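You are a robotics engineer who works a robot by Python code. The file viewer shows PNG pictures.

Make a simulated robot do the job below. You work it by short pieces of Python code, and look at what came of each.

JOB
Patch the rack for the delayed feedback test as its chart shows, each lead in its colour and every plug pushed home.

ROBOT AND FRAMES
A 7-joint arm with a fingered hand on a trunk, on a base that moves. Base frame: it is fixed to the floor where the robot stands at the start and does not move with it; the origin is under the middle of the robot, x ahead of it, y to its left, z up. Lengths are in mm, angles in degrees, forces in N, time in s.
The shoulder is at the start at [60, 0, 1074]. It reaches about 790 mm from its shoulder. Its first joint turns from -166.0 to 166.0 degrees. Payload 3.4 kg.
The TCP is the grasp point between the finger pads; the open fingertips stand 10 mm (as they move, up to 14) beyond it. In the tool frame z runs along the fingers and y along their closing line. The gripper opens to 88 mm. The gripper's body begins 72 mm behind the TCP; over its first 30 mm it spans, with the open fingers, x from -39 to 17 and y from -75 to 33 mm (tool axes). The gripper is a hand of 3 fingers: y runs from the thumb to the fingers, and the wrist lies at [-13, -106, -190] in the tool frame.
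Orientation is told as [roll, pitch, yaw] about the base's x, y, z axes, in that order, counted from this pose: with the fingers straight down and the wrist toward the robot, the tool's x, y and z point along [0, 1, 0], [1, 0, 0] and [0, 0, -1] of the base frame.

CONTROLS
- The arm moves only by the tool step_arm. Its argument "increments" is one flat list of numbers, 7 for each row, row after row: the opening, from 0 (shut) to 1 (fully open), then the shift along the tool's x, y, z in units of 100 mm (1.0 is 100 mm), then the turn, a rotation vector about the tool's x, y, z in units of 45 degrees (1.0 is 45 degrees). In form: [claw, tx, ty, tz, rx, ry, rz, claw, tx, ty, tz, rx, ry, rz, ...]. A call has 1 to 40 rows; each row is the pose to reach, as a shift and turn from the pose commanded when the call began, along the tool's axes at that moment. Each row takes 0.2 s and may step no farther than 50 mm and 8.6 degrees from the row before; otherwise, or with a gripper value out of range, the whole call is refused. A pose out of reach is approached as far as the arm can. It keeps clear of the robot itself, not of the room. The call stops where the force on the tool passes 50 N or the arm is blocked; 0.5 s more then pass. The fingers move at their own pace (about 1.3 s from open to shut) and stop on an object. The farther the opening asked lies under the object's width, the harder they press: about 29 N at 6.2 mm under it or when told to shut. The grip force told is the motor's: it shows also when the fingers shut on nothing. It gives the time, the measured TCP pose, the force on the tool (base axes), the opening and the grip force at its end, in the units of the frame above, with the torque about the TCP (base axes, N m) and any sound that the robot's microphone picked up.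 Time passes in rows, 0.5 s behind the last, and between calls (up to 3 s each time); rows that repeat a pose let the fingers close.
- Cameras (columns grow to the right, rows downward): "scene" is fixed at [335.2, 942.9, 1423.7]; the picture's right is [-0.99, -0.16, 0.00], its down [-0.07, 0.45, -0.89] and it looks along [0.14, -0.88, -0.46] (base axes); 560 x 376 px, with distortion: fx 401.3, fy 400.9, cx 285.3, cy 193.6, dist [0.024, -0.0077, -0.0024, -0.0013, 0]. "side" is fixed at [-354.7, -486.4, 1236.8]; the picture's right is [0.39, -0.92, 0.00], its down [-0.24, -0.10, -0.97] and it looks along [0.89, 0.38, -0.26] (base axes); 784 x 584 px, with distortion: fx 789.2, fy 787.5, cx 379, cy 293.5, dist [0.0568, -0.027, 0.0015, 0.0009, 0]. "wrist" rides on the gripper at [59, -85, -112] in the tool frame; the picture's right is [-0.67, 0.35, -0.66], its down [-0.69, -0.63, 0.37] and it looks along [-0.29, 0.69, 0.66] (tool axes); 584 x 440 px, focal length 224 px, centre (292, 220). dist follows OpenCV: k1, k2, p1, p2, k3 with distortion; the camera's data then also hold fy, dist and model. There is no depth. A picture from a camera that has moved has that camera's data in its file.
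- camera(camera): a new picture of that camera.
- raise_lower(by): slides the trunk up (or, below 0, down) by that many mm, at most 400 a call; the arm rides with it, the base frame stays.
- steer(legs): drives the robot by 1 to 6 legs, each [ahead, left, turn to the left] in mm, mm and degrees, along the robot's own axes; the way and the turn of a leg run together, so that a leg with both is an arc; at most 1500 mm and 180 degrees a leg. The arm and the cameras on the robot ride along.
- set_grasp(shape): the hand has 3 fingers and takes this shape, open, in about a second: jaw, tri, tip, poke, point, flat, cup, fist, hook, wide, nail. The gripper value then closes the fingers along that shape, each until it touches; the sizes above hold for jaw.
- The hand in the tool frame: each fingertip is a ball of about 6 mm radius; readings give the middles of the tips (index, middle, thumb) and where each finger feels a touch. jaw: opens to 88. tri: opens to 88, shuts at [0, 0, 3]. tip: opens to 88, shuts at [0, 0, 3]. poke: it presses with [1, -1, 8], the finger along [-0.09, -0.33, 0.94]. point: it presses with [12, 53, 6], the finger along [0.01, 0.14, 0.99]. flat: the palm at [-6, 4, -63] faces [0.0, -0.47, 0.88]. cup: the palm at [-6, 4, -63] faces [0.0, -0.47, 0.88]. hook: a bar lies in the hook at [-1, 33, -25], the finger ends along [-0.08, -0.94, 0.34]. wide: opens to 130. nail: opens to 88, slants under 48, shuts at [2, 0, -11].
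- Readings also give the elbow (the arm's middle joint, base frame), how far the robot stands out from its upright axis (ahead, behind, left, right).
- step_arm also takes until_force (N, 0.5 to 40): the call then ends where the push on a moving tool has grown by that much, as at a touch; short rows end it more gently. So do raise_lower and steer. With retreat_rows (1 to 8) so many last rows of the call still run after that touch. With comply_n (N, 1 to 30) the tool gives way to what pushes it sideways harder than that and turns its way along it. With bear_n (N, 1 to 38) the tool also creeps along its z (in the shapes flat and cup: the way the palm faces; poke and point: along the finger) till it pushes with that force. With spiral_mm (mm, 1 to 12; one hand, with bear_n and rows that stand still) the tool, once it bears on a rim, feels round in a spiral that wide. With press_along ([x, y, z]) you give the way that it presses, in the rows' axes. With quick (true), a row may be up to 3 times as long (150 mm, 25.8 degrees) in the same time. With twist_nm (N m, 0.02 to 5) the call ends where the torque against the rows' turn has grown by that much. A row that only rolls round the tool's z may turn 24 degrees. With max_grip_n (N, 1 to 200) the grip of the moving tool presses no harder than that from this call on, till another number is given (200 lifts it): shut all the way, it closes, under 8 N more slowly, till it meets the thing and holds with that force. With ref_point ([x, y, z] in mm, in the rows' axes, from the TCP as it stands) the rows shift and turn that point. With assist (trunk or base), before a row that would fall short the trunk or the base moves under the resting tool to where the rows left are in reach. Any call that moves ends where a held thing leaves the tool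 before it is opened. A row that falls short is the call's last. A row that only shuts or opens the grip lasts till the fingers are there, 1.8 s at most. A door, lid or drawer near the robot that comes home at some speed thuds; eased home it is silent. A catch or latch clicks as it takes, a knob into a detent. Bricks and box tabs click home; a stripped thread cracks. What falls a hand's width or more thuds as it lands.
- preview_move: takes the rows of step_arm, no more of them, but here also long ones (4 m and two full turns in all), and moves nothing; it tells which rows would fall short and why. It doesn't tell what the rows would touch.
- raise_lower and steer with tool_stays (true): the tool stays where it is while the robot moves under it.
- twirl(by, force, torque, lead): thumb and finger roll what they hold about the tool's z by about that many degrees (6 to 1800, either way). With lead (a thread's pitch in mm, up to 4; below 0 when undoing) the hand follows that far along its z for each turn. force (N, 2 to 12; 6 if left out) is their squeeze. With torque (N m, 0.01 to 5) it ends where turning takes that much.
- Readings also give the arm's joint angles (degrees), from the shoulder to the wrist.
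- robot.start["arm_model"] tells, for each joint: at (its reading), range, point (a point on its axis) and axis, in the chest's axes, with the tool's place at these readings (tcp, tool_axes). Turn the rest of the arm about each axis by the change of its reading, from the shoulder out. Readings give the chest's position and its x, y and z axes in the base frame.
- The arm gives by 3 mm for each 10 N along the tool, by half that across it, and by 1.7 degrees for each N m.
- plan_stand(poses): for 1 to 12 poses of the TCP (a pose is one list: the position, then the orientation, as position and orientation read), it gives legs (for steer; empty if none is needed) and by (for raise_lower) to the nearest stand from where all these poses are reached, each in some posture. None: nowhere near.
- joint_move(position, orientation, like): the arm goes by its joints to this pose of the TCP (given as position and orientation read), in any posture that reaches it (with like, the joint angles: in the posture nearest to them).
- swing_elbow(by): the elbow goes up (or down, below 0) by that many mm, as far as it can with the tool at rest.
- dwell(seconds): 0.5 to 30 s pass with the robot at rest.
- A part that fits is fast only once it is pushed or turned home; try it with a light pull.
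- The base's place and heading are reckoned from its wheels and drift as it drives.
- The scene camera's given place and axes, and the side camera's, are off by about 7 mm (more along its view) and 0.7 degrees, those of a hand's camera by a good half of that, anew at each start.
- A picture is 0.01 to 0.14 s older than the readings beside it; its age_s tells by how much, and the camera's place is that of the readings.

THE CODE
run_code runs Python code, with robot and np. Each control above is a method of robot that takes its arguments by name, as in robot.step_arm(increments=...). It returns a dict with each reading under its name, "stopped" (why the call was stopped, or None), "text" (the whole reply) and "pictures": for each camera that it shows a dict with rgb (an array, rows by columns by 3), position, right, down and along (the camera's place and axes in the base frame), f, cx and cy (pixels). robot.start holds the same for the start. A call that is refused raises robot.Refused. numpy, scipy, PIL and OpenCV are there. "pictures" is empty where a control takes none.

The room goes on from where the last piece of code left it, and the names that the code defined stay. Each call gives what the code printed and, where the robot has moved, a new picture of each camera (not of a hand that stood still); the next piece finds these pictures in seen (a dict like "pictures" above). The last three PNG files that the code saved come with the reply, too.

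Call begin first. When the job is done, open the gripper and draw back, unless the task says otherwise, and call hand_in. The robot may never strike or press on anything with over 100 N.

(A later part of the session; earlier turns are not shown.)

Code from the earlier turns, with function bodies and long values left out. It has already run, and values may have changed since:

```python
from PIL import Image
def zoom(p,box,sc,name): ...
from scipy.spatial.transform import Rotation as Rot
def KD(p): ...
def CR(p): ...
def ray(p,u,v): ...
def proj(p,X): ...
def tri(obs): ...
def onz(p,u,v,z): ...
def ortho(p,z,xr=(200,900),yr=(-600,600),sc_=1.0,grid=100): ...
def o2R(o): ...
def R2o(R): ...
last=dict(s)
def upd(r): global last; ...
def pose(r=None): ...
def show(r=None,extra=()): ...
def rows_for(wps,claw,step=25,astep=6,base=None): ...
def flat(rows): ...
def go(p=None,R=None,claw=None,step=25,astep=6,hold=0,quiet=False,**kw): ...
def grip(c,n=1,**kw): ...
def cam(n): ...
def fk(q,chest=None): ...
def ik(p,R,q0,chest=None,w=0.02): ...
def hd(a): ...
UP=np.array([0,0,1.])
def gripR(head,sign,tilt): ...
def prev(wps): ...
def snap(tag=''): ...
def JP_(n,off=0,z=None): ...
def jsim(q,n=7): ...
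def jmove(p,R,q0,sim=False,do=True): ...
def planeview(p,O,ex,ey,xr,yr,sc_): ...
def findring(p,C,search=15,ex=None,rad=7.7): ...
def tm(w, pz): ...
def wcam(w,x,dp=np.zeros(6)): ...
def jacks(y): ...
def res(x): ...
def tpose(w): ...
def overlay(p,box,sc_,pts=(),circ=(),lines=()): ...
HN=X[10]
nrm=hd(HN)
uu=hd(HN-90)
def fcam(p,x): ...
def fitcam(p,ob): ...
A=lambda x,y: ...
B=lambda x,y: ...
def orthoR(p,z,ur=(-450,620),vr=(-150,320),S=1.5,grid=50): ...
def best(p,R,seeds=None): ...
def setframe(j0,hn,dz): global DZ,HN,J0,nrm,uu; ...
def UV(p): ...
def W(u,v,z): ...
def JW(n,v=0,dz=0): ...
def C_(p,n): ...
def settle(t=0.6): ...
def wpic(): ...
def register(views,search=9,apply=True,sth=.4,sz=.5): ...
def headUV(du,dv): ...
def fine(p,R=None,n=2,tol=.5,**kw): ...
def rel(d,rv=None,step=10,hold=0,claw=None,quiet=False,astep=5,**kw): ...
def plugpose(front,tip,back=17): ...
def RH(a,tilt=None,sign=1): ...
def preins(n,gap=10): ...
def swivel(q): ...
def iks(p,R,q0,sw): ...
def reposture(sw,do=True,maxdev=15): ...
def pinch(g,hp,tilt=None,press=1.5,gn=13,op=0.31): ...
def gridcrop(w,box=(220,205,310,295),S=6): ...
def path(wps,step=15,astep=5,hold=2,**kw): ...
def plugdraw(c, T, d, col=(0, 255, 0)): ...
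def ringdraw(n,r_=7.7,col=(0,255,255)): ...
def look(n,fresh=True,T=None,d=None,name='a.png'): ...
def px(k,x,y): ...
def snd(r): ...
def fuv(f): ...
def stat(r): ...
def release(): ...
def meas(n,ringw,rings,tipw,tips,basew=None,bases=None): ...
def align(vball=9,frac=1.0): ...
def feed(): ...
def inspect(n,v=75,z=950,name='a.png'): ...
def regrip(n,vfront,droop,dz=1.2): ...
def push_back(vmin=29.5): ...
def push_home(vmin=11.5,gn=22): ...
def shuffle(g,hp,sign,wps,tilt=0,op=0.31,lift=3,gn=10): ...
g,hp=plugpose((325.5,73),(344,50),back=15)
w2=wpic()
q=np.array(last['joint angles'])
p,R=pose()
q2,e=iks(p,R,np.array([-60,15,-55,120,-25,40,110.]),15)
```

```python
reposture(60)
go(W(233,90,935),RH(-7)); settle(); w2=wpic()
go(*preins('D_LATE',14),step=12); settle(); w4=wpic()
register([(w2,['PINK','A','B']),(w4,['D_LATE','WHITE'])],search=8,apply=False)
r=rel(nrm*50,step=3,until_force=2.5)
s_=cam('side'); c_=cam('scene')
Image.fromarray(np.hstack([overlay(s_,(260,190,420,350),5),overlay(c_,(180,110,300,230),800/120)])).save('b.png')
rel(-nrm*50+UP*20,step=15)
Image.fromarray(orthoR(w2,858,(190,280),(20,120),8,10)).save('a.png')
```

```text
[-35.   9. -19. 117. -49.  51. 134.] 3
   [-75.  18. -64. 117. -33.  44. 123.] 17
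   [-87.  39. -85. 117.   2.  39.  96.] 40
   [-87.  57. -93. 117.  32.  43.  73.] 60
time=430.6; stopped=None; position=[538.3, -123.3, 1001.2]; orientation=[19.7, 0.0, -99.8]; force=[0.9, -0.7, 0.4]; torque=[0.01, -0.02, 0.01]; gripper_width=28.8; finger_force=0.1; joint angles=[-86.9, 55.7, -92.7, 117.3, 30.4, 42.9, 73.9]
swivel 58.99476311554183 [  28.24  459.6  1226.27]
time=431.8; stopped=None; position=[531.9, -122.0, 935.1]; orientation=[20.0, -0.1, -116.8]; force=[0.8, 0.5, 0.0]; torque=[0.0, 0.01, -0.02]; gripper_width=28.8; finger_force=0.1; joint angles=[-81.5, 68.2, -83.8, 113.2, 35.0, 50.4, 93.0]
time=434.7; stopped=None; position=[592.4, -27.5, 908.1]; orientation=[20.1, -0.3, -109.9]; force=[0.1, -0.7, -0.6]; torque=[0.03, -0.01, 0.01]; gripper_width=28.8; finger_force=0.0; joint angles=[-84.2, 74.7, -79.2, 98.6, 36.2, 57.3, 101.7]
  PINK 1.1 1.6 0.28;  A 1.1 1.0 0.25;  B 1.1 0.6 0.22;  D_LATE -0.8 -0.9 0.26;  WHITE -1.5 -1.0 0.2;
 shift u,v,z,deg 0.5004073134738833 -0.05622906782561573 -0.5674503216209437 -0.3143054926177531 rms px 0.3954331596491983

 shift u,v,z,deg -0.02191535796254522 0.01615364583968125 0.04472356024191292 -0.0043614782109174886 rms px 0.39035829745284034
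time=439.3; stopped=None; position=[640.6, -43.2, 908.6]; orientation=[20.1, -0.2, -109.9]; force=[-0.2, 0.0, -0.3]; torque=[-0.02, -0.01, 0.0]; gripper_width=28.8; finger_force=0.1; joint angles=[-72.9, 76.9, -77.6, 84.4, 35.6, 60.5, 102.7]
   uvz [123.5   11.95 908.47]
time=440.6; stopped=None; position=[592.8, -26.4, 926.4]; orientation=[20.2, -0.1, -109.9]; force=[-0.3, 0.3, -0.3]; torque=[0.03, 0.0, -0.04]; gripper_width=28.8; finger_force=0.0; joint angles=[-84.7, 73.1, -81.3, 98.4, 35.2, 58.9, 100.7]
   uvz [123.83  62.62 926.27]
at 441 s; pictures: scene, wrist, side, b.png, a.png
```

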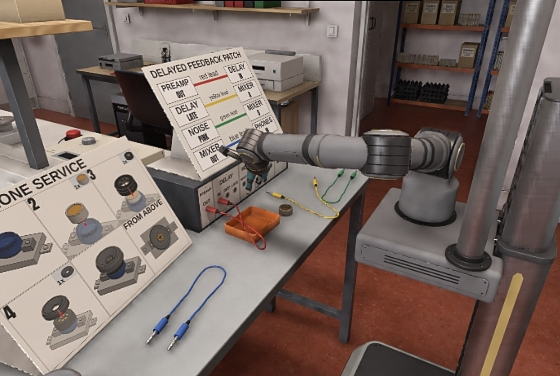

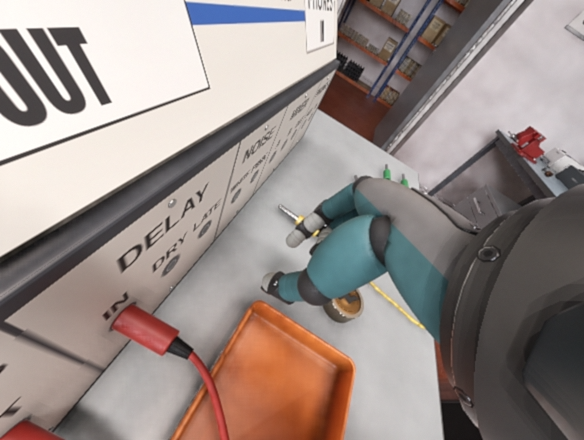

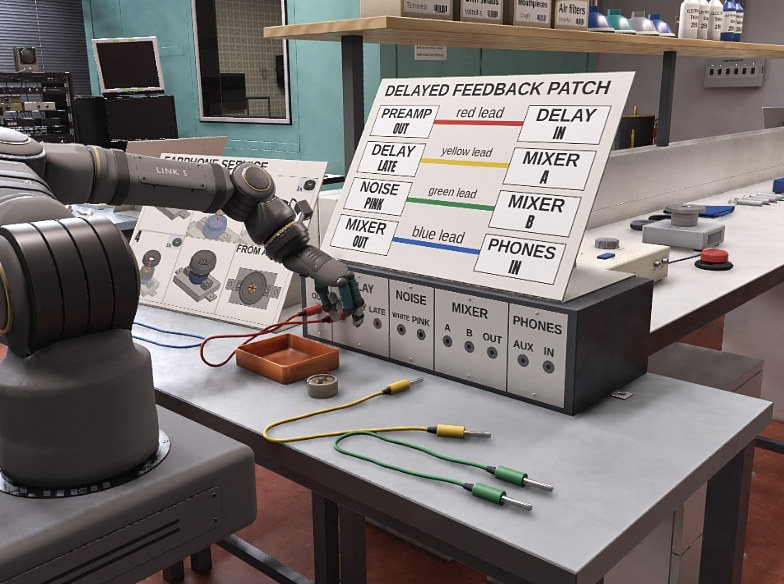

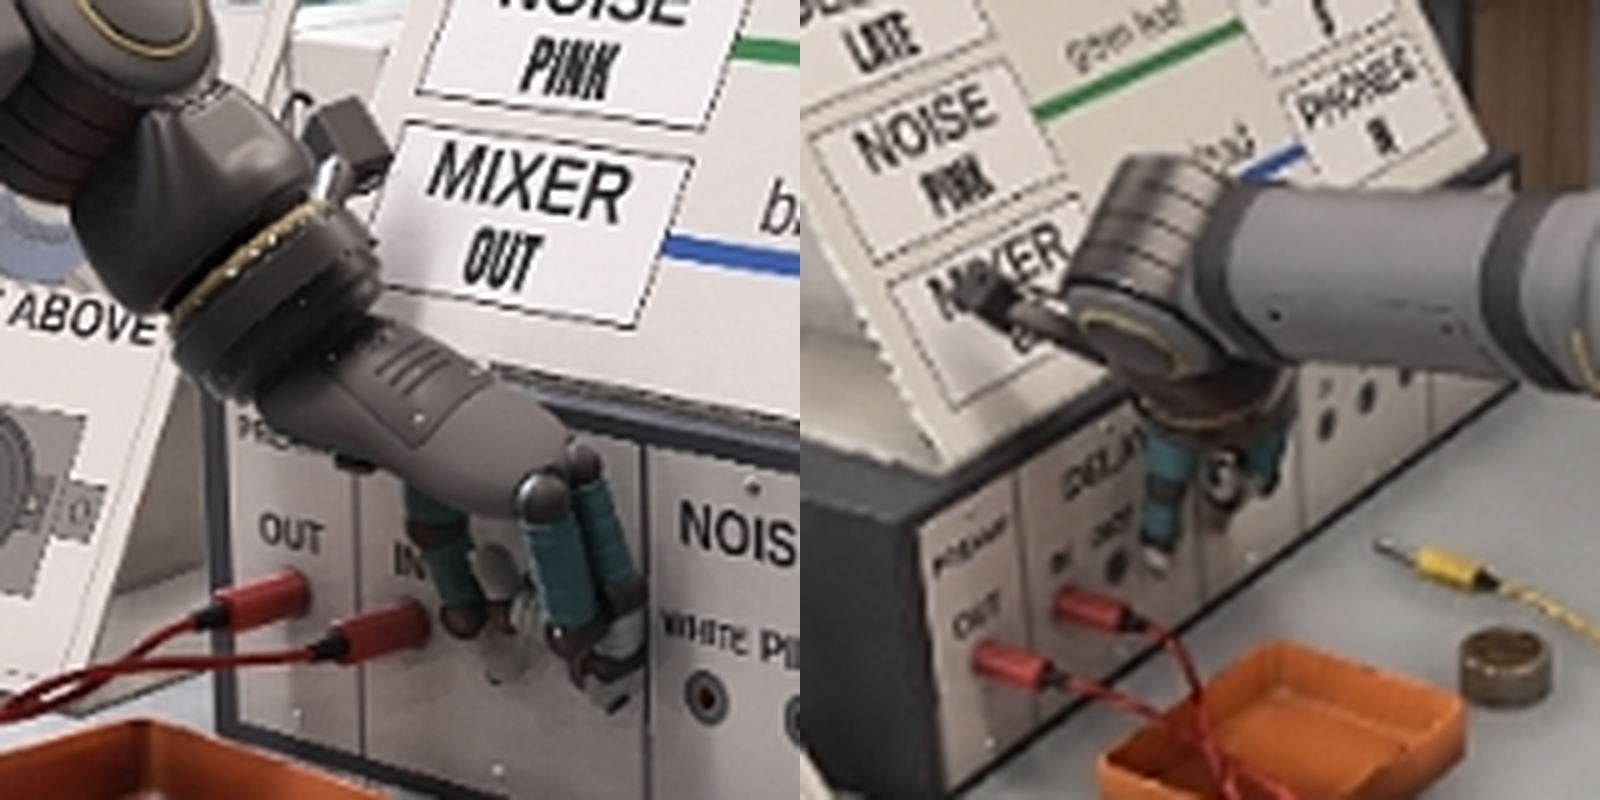

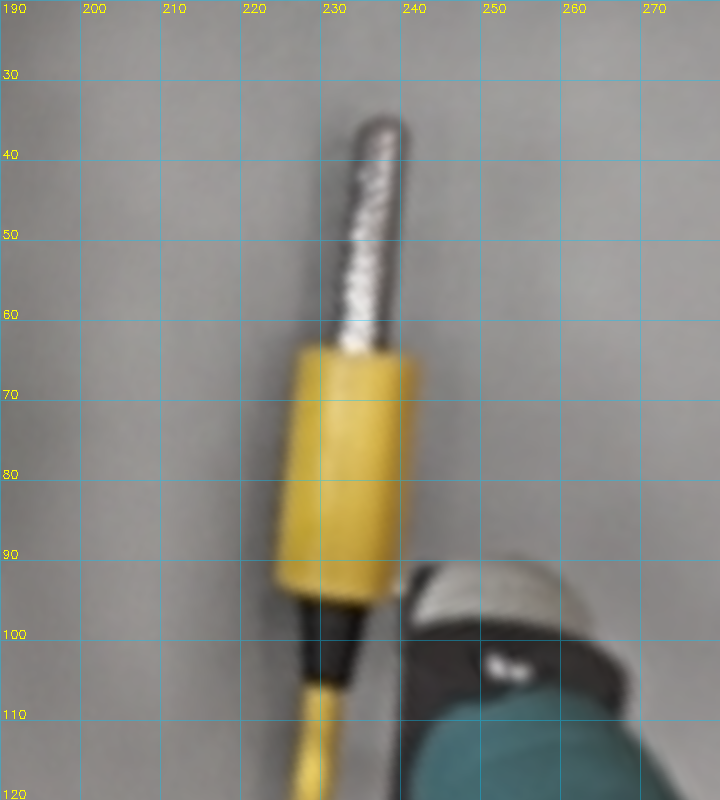

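```python
g,hp=plugpose((234.8,64),(238,34.5),back=18)
go(W(200,80,930),RH(-5),quiet=True)
ok=pinch(g,hp,press=2.3); print(ok)
if ok:
    r=rel(UP*12,step=4,hold=1); show(r,['fingertips','touch']); wb=wpic()
    if r['gripper_width']>6:
        r=path([(W(225,75,945),RH(-3)),(W(124,66,945),RH(0)),preins('D_LATE',14)],step=14,astep=4.5,hold=3)
        look('D_LATE')
```

```text
time=446.7; stopped=stopped in row 9: the force on the tool changed by as much as was asked; the commanded pose now lies on the row's line, as far along as the tool got; position=[539.6, -121.4, 861.4]; orientation=[19.7, -0.4, -116.3]; force=[0.2, -0.9, 1.4]; torque=[0.03, 0.01, -0.01]; gripper_width=28.8; finger_force=0.0; joint angles=[-76.9, 75.3, -73.6, 111.0, 41.7, 44.1, 95.7]
   uvz [231.21  80.62 861.27]
touch [None, None, [-5.1, -22.3, 10.1]] aim [232.86  81.9 ]
pressed [0.03, 0.48, 5.41] [None, None, [-3.7, -21.6, 8.9]] [231.09  80.88 860.87]
time=450.6; stopped=None; position=[537.1, -121.6, 859.3]; orientation=[19.9, 0.0, -116.4]; force=[0.5, 1.0, 4.5]; torque=[0.03, -0.03, 0.03]; gripper_width=10.7; finger_force=12.1; joint angles=[-76.9, 75.2, -73.5, 111.2, 41.9, 43.7, 95.7]; fingertips=[[1.2, 8.5, 2.5], [-6.4, -2.1, -47.8], [1.3, -12.1, 2.1]]; touch=[[-0.4, 5.8, 3.7], None, [0.2, -9.2, 4.2]]
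[232.24  82.91 859.17]
True
time=451.7; stopped=None; position=[538.4, -124.0, 870.5]; orientation=[19.9, -0.1, -116.3]; force=[0.2, 0.3, 0.6]; torque=[0.03, -0.02, 0.02]; gripper_width=9.1; finger_force=6.1; joint angles=[-77.3, 74.3, -74.8, 111.4, 41.0, 44.6, 95.2]
   uvz [234.06  80.88 870.37]
time=451.7; stopped=None; position=[538.4, -124.0, 870.5]; orientation=[19.9, -0.1, -116.3]; force=[0.2, 0.3, 0.6]; torque=[0.03, -0.02, 0.02]; gripper_width=9.1; finger_force=6.1; joint angles=[-77.3, 74.3, -74.8, 111.4, 41.0, 44.6, 95.2]; fingertips=[[-0.8, 9.6, 4.3], [-5.8, -2.0, -49.6], [1.3, -12.1, 2.1]]; touch=[[0.3, 6.2, 3.0], None, [1.4, -8.0, 1.8]]
time=455.7; stopped=None; position=[593.5, -28.1, 907.2]; orientation=[20.0, 0.1, -109.8]; force=[0.7, 0.3, -0.2]; torque=[-0.04, -0.02, 0.0]; gripper_width=9.4; finger_force=5.9; joint angles=[-84.0, 74.8, -79.2, 98.6, 36.8, 57.2, 101.3]
   uvz [125.19  61.39 907.07]
drawn tip rel. jack u,v,z [-1.2  14.09  0.19] yaw -0.012589037029957834 pitch -0.1684841809892243
at 456 s; pictures: scene, wrist, side, a.png
```

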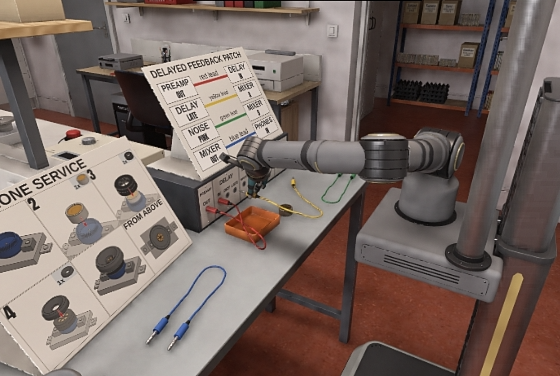

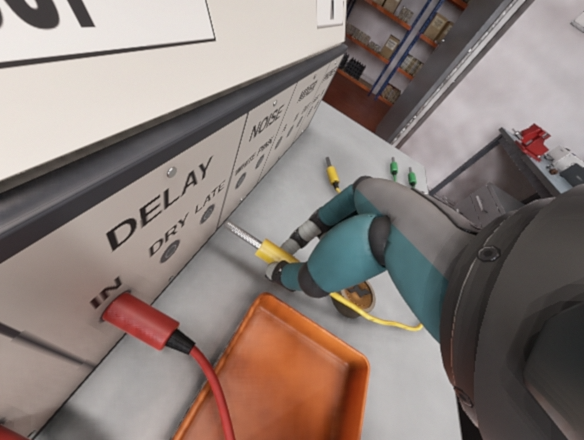

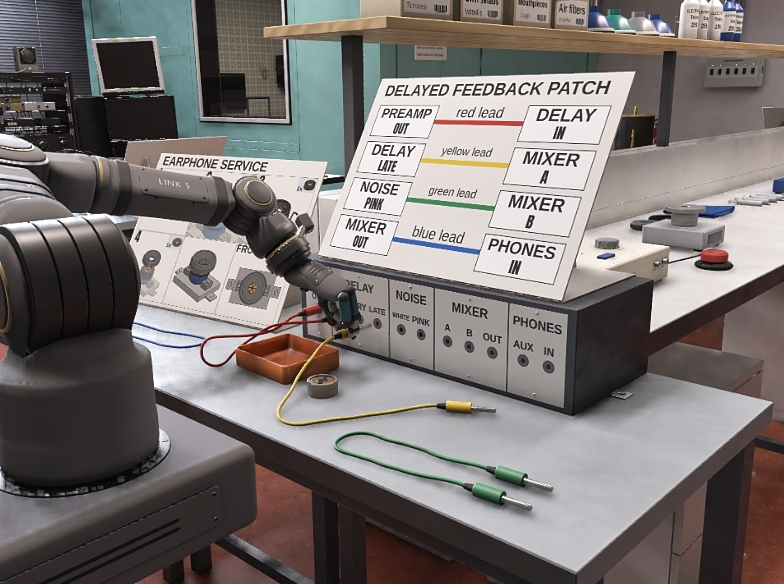

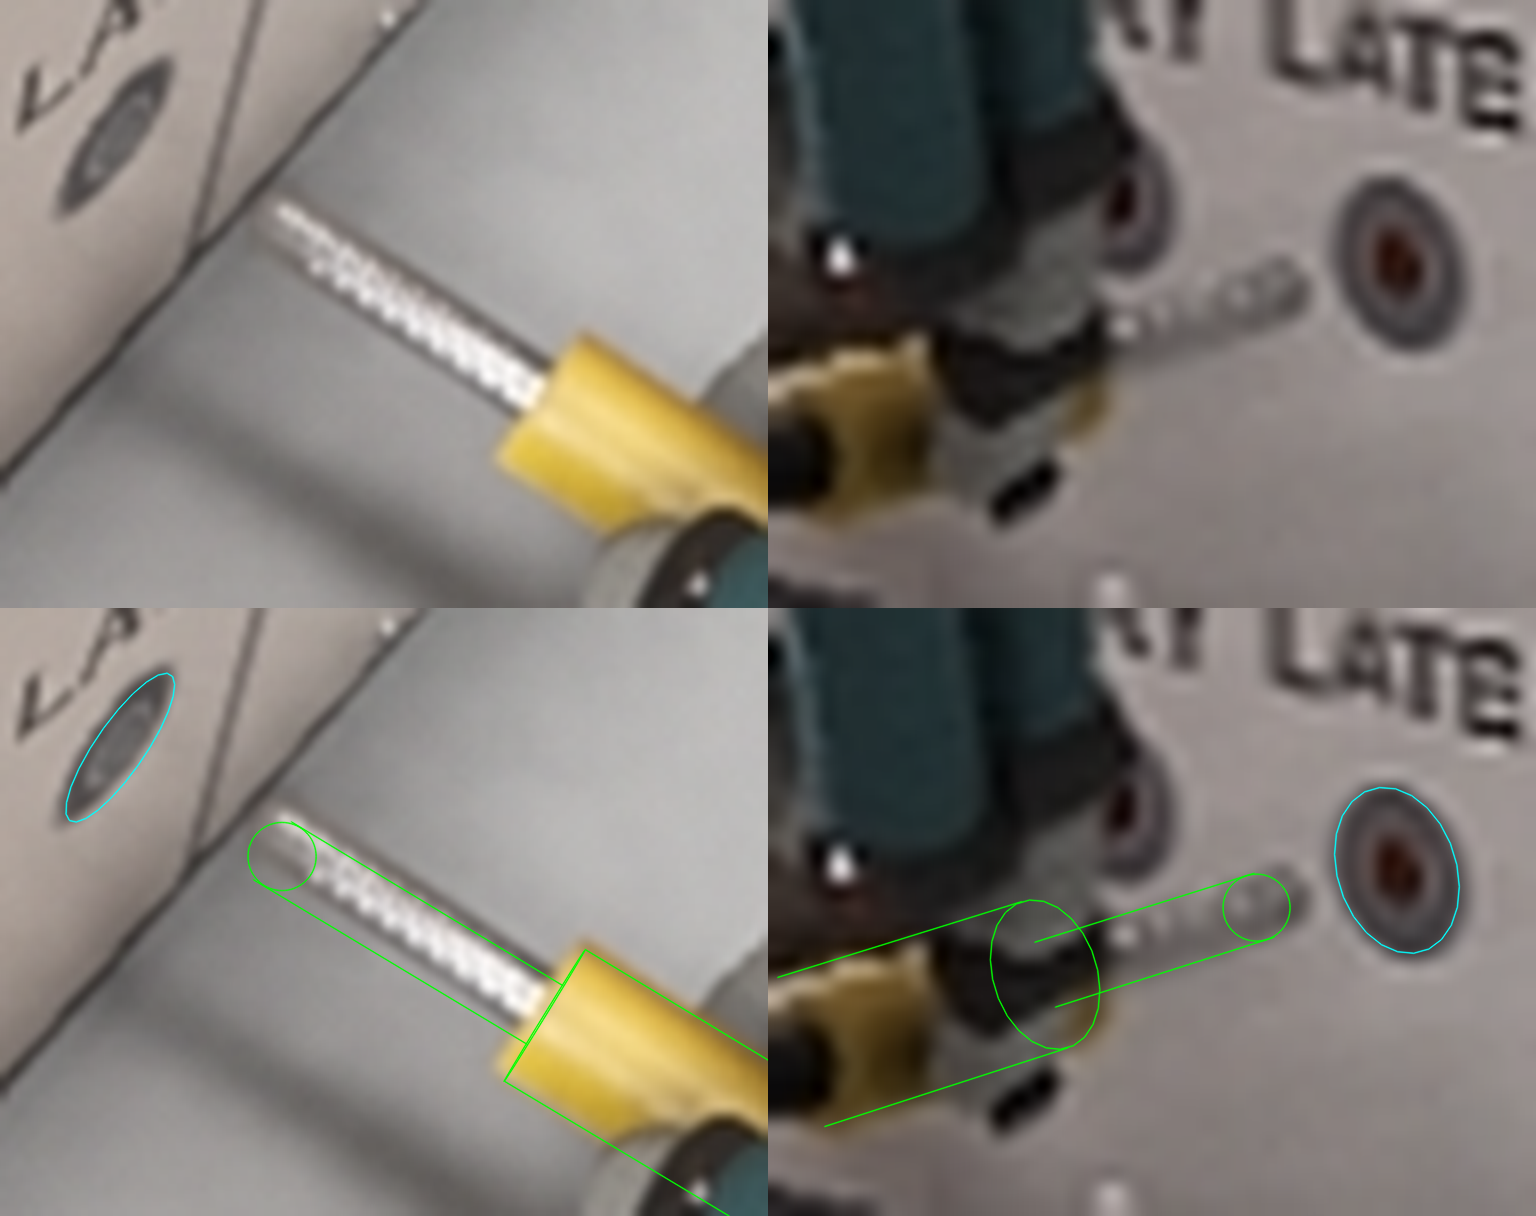

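```python
def feed2():
    r=rel(nrm*22,step=2,until_force=3.0,quiet=True); v=UV(pose()[0])[1]; print('first stop',UV(pose()[0]),r.get('touch'))
    if v>42: return False
    for i in range(5):
        r=rel(nrm*3.5,step=1.75,until_force=9,quiet=True); F=stat(r); print('      ',r.get('touch'))
        if r['stopped'] or F[1]>7.5 or abs(F[2])>2.5 or UV(pose()[0])[1]<28.5: break
    return True
meas('D_LATE',(115,138),(1400,264),(286,219),(1276,291),(541,395),(1058,369))
align(); print(feed2()); look('D_LATE')
```

```text
tip ball rel [ 0.72 16.71  1.59] [0.24 0.24]
base rel [-0.23 43.83  0.36] [0.03 0.03] len 27.15707972826922 yaw left -2.0093457090830773 pitch 2.58124342506177
time=459.5; stopped=stopped in row 12: the force on the tool changed by as much as was asked; the commanded pose now lies on the row's line, as far along as the tool got; position=[616.5, -38.6, 907.6]; orientation=[17.4, 0.2, -107.6]; force=[0.3, -1.4, -0.3]; torque=[-0.01, -0.02, -0.03]; gripper_width=8.5; finger_force=9.1; joint angles=[-77.1, 74.4, -77.6, 91.0, 35.8, 58.8, 98.3]
   uvz [127.31  36.19 907.47]
first stop [127.31  36.19 907.47] [[0.5, 5.9, 2.9], None, [1.2, -7.7, 3.6]]
[125.32  33.61 908.47] F [ 0.7  2.2 -1.6] 10.2 11.6 []
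       [[1.2, 6.1, 2.4], None, [1.1, -8.0, 2.4]]
[125.71  29.97 907.97] F [-0.2  3.3 -0.5] 10.2 13.4 []
       [[0.8, 5.7, 2.9], None, [-0.1, -7.8, 2.0]]
[126.27  27.96 907.87] F [ 0.8  7.6 -0.4] 10.2 12.7 []
       [[1.1, 6.8, 3.3], None, [0.3, -7.7, 1.2]]
True
drawn tip rel. jack u,v,z [ -1.04 -19.3   -2.56] yaw 1.8982555774809164 pitch -2.7748875643072863
at 462 s; pictures: scene, wrist, side, a.png
```

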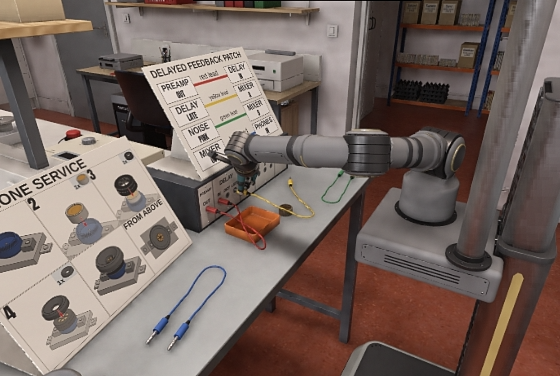

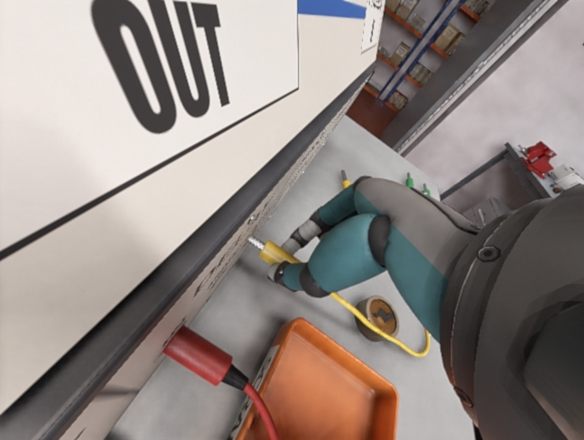

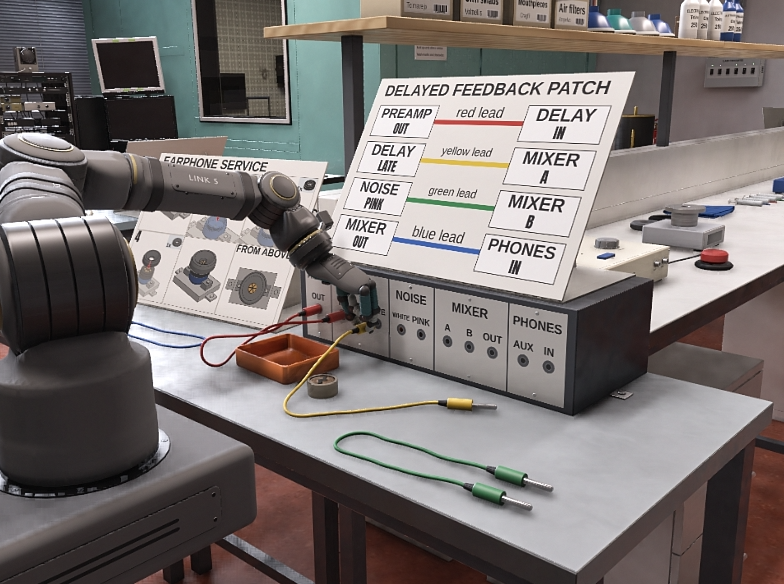

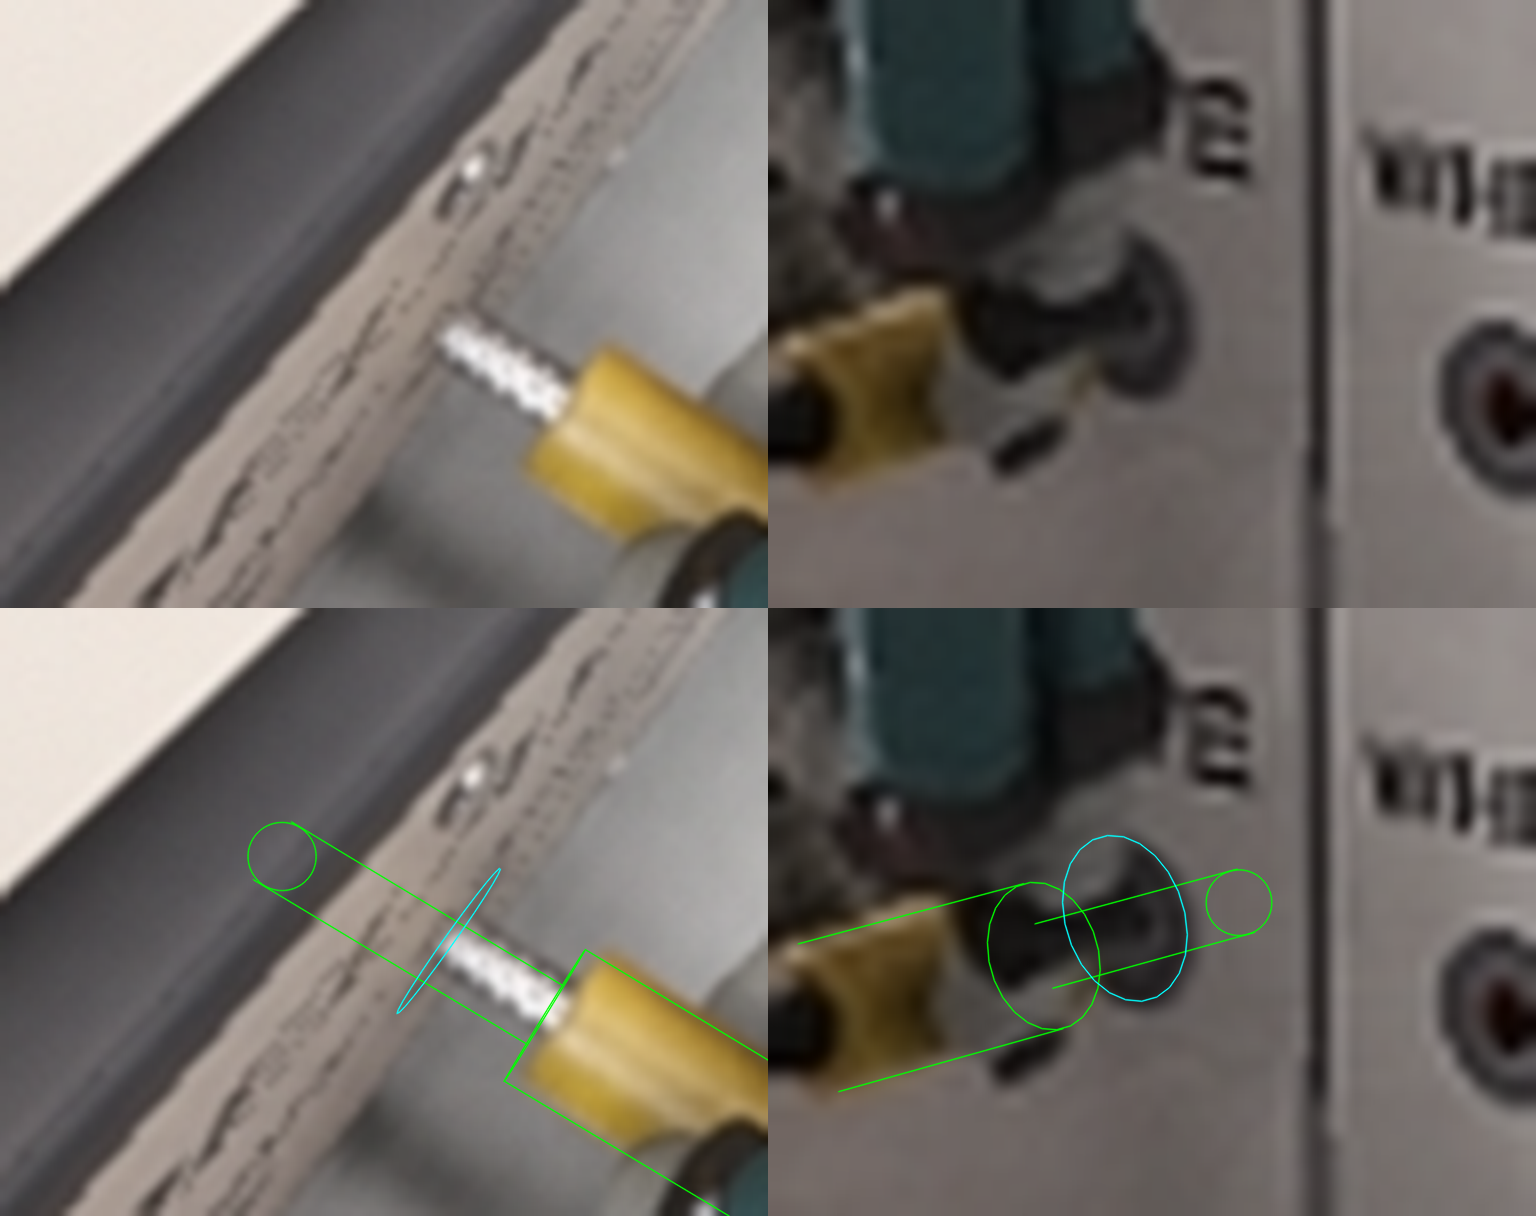

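```python
def recentre(n,v=30.5,op=0.23):
    F=fuv(last['force'])
    if F[1]>3: rel(-nrm*F[1]/3,quiet=True)
    grip(op,2)
    P=JW(n,v,2.6)+uu*1.0; R=RH(0,21)
    for i in range(2):
        p0,Ra=pose(); r=rel(P-p0,np.degrees(Rot.from_matrix(R@Ra.T).as_rotvec()),step=2,astep=1.5,hold=3,quiet=True)
        e=P-(pose()[0]+wpic()['tp'][0])/2; print('err',fuv(e))
        if abs(e[2])<.8 and abs(e@uu)<1.2: break
    grip(0.0,2,max_grip_n=6); r=grip(0.0,3,max_grip_n=14); F=stat(r); t=r.get('touch'); print(t,r['fingertips'])
    return abs(F[2])<1.5 and t and t[0] and t[2] and abs((t[0][2]+t[2][2])/2-2.9)<1.5
if recentre('D_LATE') and push_home():
    release(); w5=inspect('D_LATE')
else: look('D_LATE',T=JW('D_LATE',-30),d=nrm)
```

```text
err [ 0.  -1.6  1. ]
err [-1.   0.2  0.6]
[125.93  29.68 908.37] F [ 0.   0.9 -0.1] 6.1 13.8 []
[[1.6, 5.7, 3.5], None, [0.0, -8.5, 2.1]] [[2.4, 9.1, 4.7], [-7.2, -1.9, -48.7], [-0.1, -12.0, 2.8]]
[126.79  28.83 908.27] F [0.3 6.9 1.2] 5.5 22.7 []
       [[1.3, 5.8, 4.9], None, [-0.5, -7.2, 2.0]]
[126.22  25.75 907.47] F [ 0.5 11.5  0.4] 5.5 21.7 []
       [[1.2, 5.8, 4.1], None, [-2.1, -7.4, 1.9]]
[125.37  23.39 909.17] F [0.2 8.8 0.7] 5.5 21.9 []
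       [[1.5, 6.4, 4.1], None, [-1.3, -7.9, 2.0]]
[126.1   18.89 907.47] F [ 0.3  9.5 -0.3] 5.5 21.8 []
       [[1.4, 5.9, 3.8], None, [-1.3, -6.8, 2.1]]
[125.83  16.96 908.77] F [-0.  13.5 -0.3] 5.5 22.3 ['heard: snap']
       [[1.0, 6.1, 4.4], None, [-0.3, -6.6, 3.0]]
[126.01  16.58 908.67] F [-0.3 16.7 -0.4] 4.9 21.5 []
       [[1.1, 5.7, 3.7], None, [-1.1, -7.8, 2.2]]
[125.87  14.4  908.87] F [-0.5 17.2 -0. ] 5.3 22.2 []
       [[1.1, 5.6, 3.8], None, [-4.8, -6.6, 2.7]]
snapped True [0.05, 0.02, -0.1]
[125.91  14.81 908.17] F [ 1.1  5.5 -0.2] 5.3 22.0 []
[127.33  16.11 908.27] F [1.2 1.7 0.7] 5.3 22.0 []
[126.97  15.7  907.97] F [0.3 0.8 0. ] 26.7 0.1 []
[125.11  30.07 939.27] F [-0.1 -1.  -0.2] 26.7 0.0 []
time=482.8; stopped=None; position=[579.6, -23.0, 949.1]; orientation=[20.2, 0.0, -110.0]; force=[0.2, -0.1, 0.3]; torque=[-0.02, 0.04, -0.01]; gripper_width=26.7; finger_force=0.1; joint angles=[-88.0, 70.3, -84.0, 101.3, 33.0, 60.2, 100.0]
at 483 s; pictures: scene, wrist, side, a.png
```

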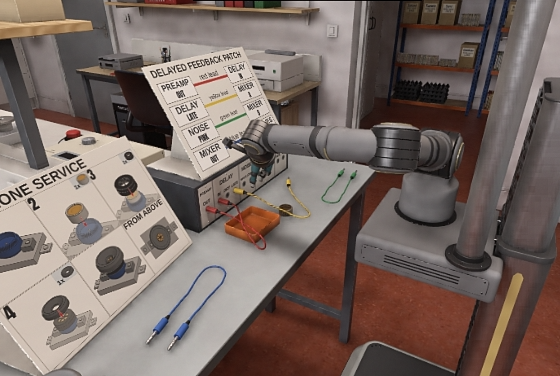

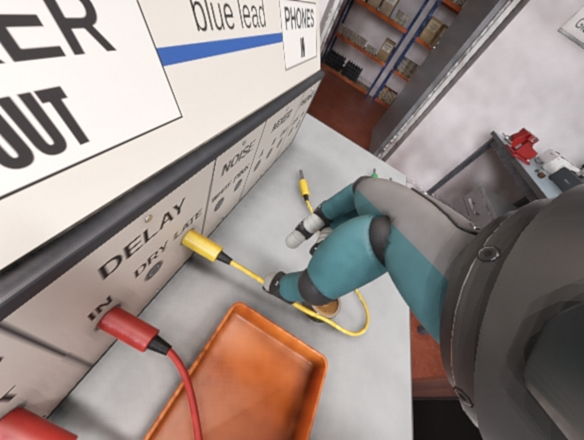

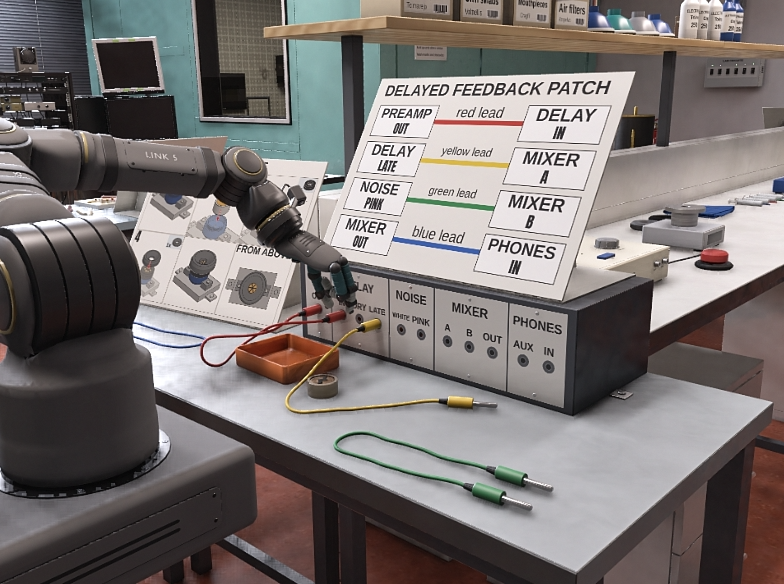

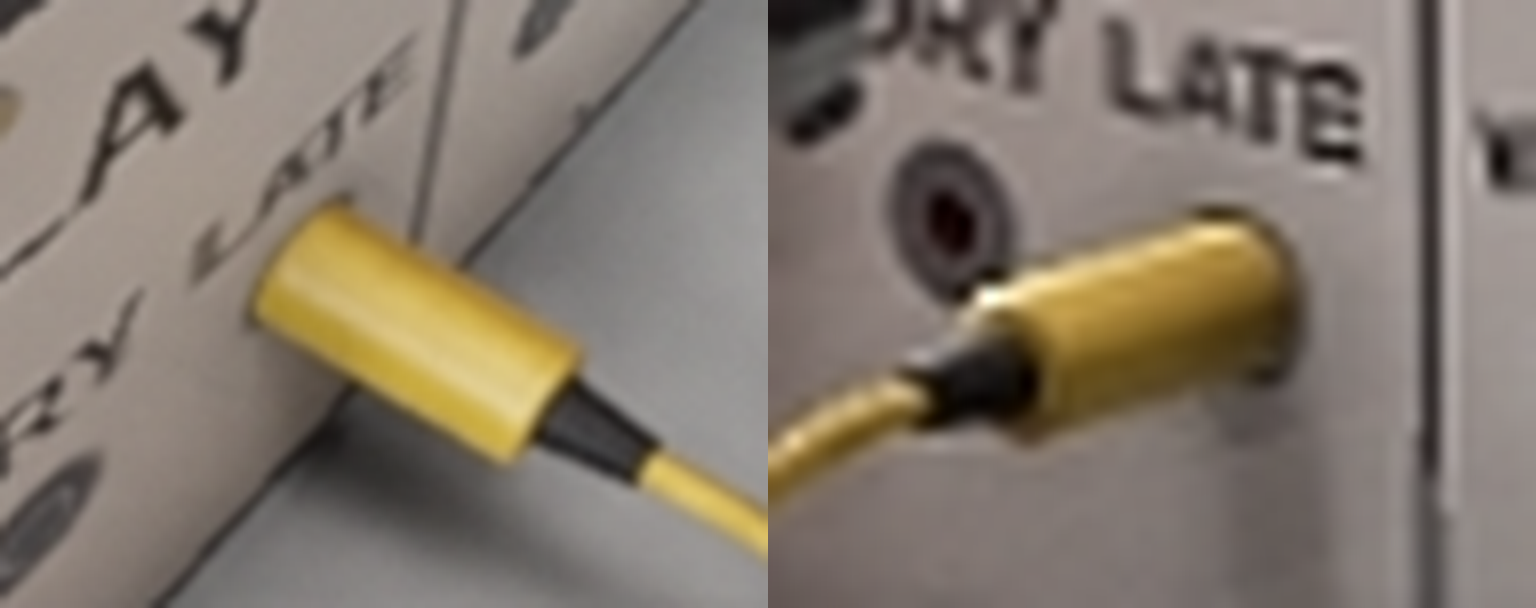

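```python
go(W(200,120,1100),RH(30,10))
go(W(300,110,1120),RH(90,0))
go(W(345,90,960),RH(-55,0,-1)); settle(); w2=wpic(); print(UV(last['elbow']))
Image.fromarray(orthoR(w2,858,(140,440),(20,280),4,20)).save('a.png')
```

```text
time=485.2; stopped=None; position=[513.3, -80.1, 1099.4]; orientation=[10.1, 0.4, -79.3]; force=[0.0, -0.1, 0.4]; torque=[0.0, -0.01, 0.0]; gripper_width=26.7; finger_force=0.1; joint angles=[-105.5, 42.2, -111.3, 113.4, 16.0, 54.5, 55.6]
time=487.9; stopped=None; position=[488.3, -175.6, 1121.5]; orientation=[-0.3, 0.0, -19.7]; force=[0.0, 1.1, -0.9]; torque=[-0.04, -0.02, -0.03]; gripper_width=26.7; finger_force=0.0; joint angles=[-117.3, 14.7, -138.1, 112.5, 29.3, 45.8, -33.1]
time=490.6; stopped=None; position=[494.2, -225.9, 959.1]; orientation=[0.2, 0.0, 14.9]; force=[0.5, -0.6, 0.0]; torque=[0.02, 0.02, 0.03]; gripper_width=26.7; finger_force=0.0; joint angles=[-107.3, -27.6, -127.5, 109.9, 18.5, 35.3, -75.3]
[ 363.85  437.71 1298.57]
at 491 s; pictures: scene, wrist, side, a.png
```

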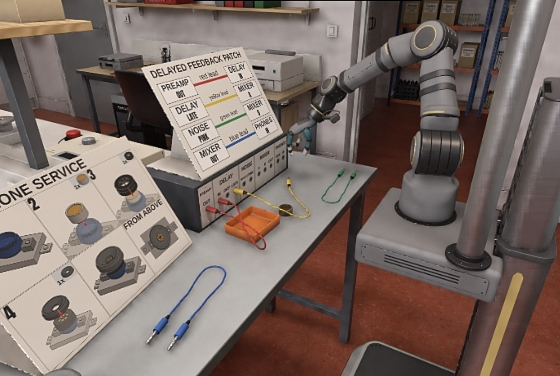

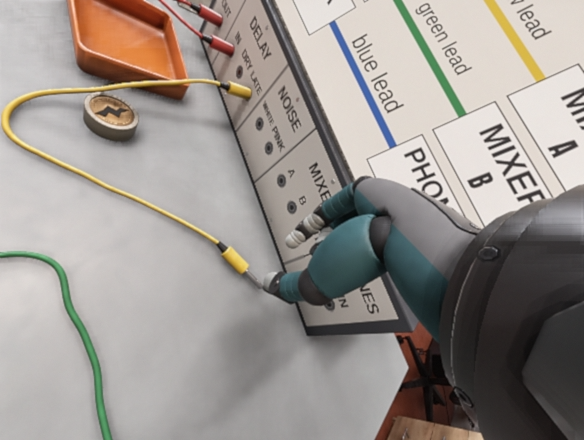

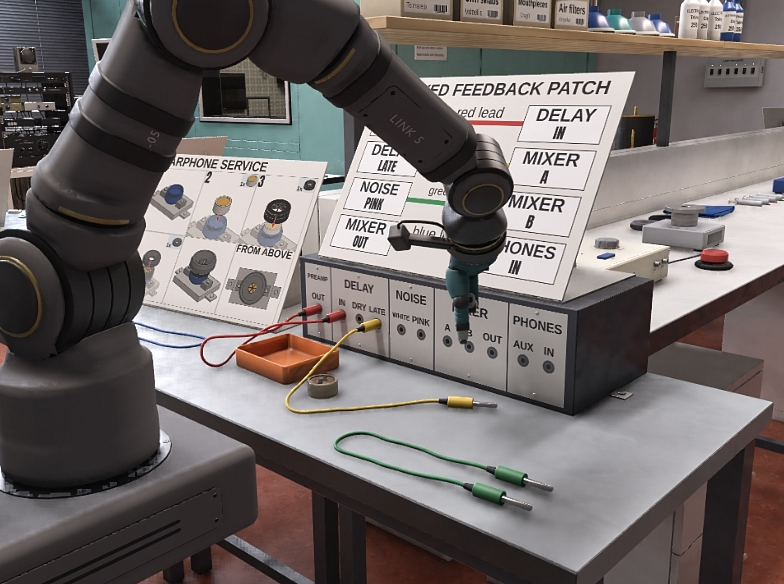

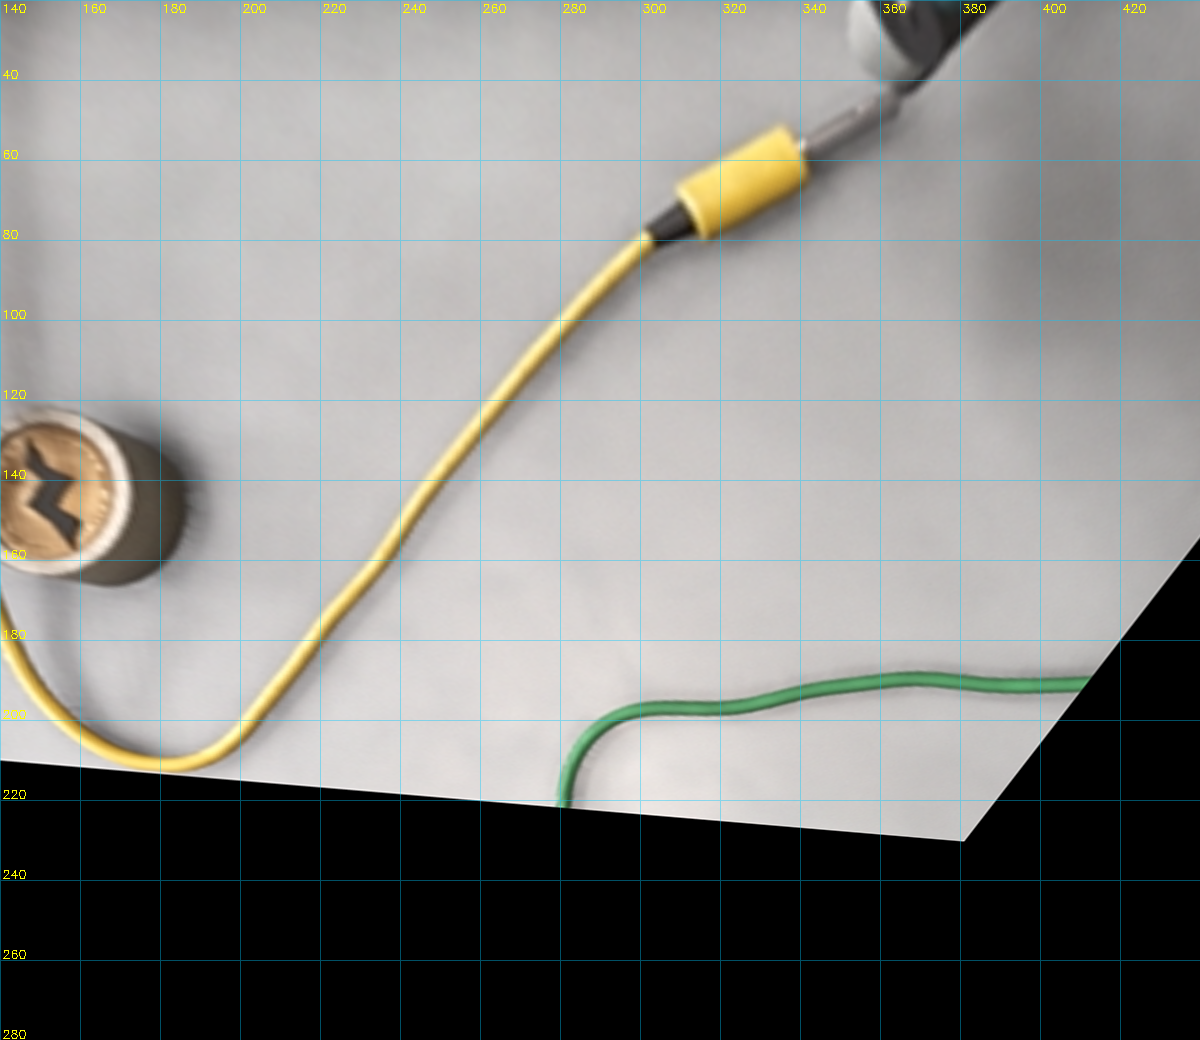

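```python
g,hp=plugpose((312.7,72.8),(338.7,57.8),back=-15); print(g,hp-HN)
prev([(W(*g,860),gripR(hp,-1,0)),(W(240,78,862),RH(-5,0,-1))])
go(W(*g,900),gripR(hp,-1,0),step=15,claw=0.31)
shuffle(g,hp,-1,[(280,76,0,-30),(238,78,0,-3)])
settle(); w2=wpic()
Image.fromarray(orthoR(w2,858,(140,440),(20,280),4,20)).save('a.png')
```

```text
[325.69  65.3 ] -60.01836063115067
every row is in reach
fingertips at the last pose, as now bent (base frame): [[546.0, -113.0, 860.0], [544.0, -136.0, 903.0], [531.0, -149.0, 861.0]]
time=492.6; stopped=None; position=[521.7, -214.4, 901.4]; orientation=[-0.3, 0.1, 10.4]; force=[-1.1, 0.2, 0.7]; torque=[-0.01, 0.01, 0.0]; gripper_width=26.7; finger_force=0.1; joint angles=[-117.4, -35.7, -133.6, 111.0, 14.0, 21.3, -69.2]
time=496.5; stopped=stopped in row 11: the force on the tool changed by as much as was asked; the commanded pose now lies on the row's line, as far along as the tool got; position=[521.8, -215.8, 860.0]; orientation=[0.0, 0.1, 10.2]; force=[-0.1, -0.7, 0.5]; torque=[0.0, 0.0, -0.04]; gripper_width=28.7; finger_force=0.1; joint angles=[-119.0, -43.0, -135.7, 110.3, 11.2, 16.4, -70.7]
   uvz [326.08  65.51 859.87]
time=498.3; stopped=None; position=[520.6, -215.9, 860.8]; orientation=[0.1, 0.1, 10.1]; force=[-0.4, -1.1, 1.3]; torque=[0.01, -0.06, 0.04]; gripper_width=11.0; finger_force=9.9; joint angles=[-119.0, -43.0, -135.7, 110.3, 11.2, 16.4, -70.7]; fingertips=[[1.6, 9.7, 2.6], [-6.7, -2.2, -45.5], [0.8, -11.3, 2.3]]; touch=[[0.1, 7.6, 4.5], None, [0.3, -6.8, 2.3]]
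time=502.1; stopped=None; position=[542.1, -127.4, 859.4]; orientation=[-0.4, -0.4, 67.2]; force=[-0.1, 0.2, -1.1]; torque=[0.0, 0.04, 0.04]; gripper_width=10.4; finger_force=10.0; joint angles=[-128.9, -57.7, -128.4, 92.2, -6.3, 51.6, -96.6]
   uvz [236.01  76.24 859.27]
time=505.4; stopped=None; position=[541.9, -126.9, 904.7]; orientation=[-0.3, -0.3, 67.1]; force=[0.0, -0.4, -0.3]; torque=[0.0, 0.03, 0.01]; gripper_width=28.3; finger_force=0.1; joint angles=[-127.2, -51.8, -125.6, 92.6, -3.3, 56.0, -95.1]
   uvz [235.61  76.6  904.57]
at 506 s; pictures: scene, wrist, side, a.png
```

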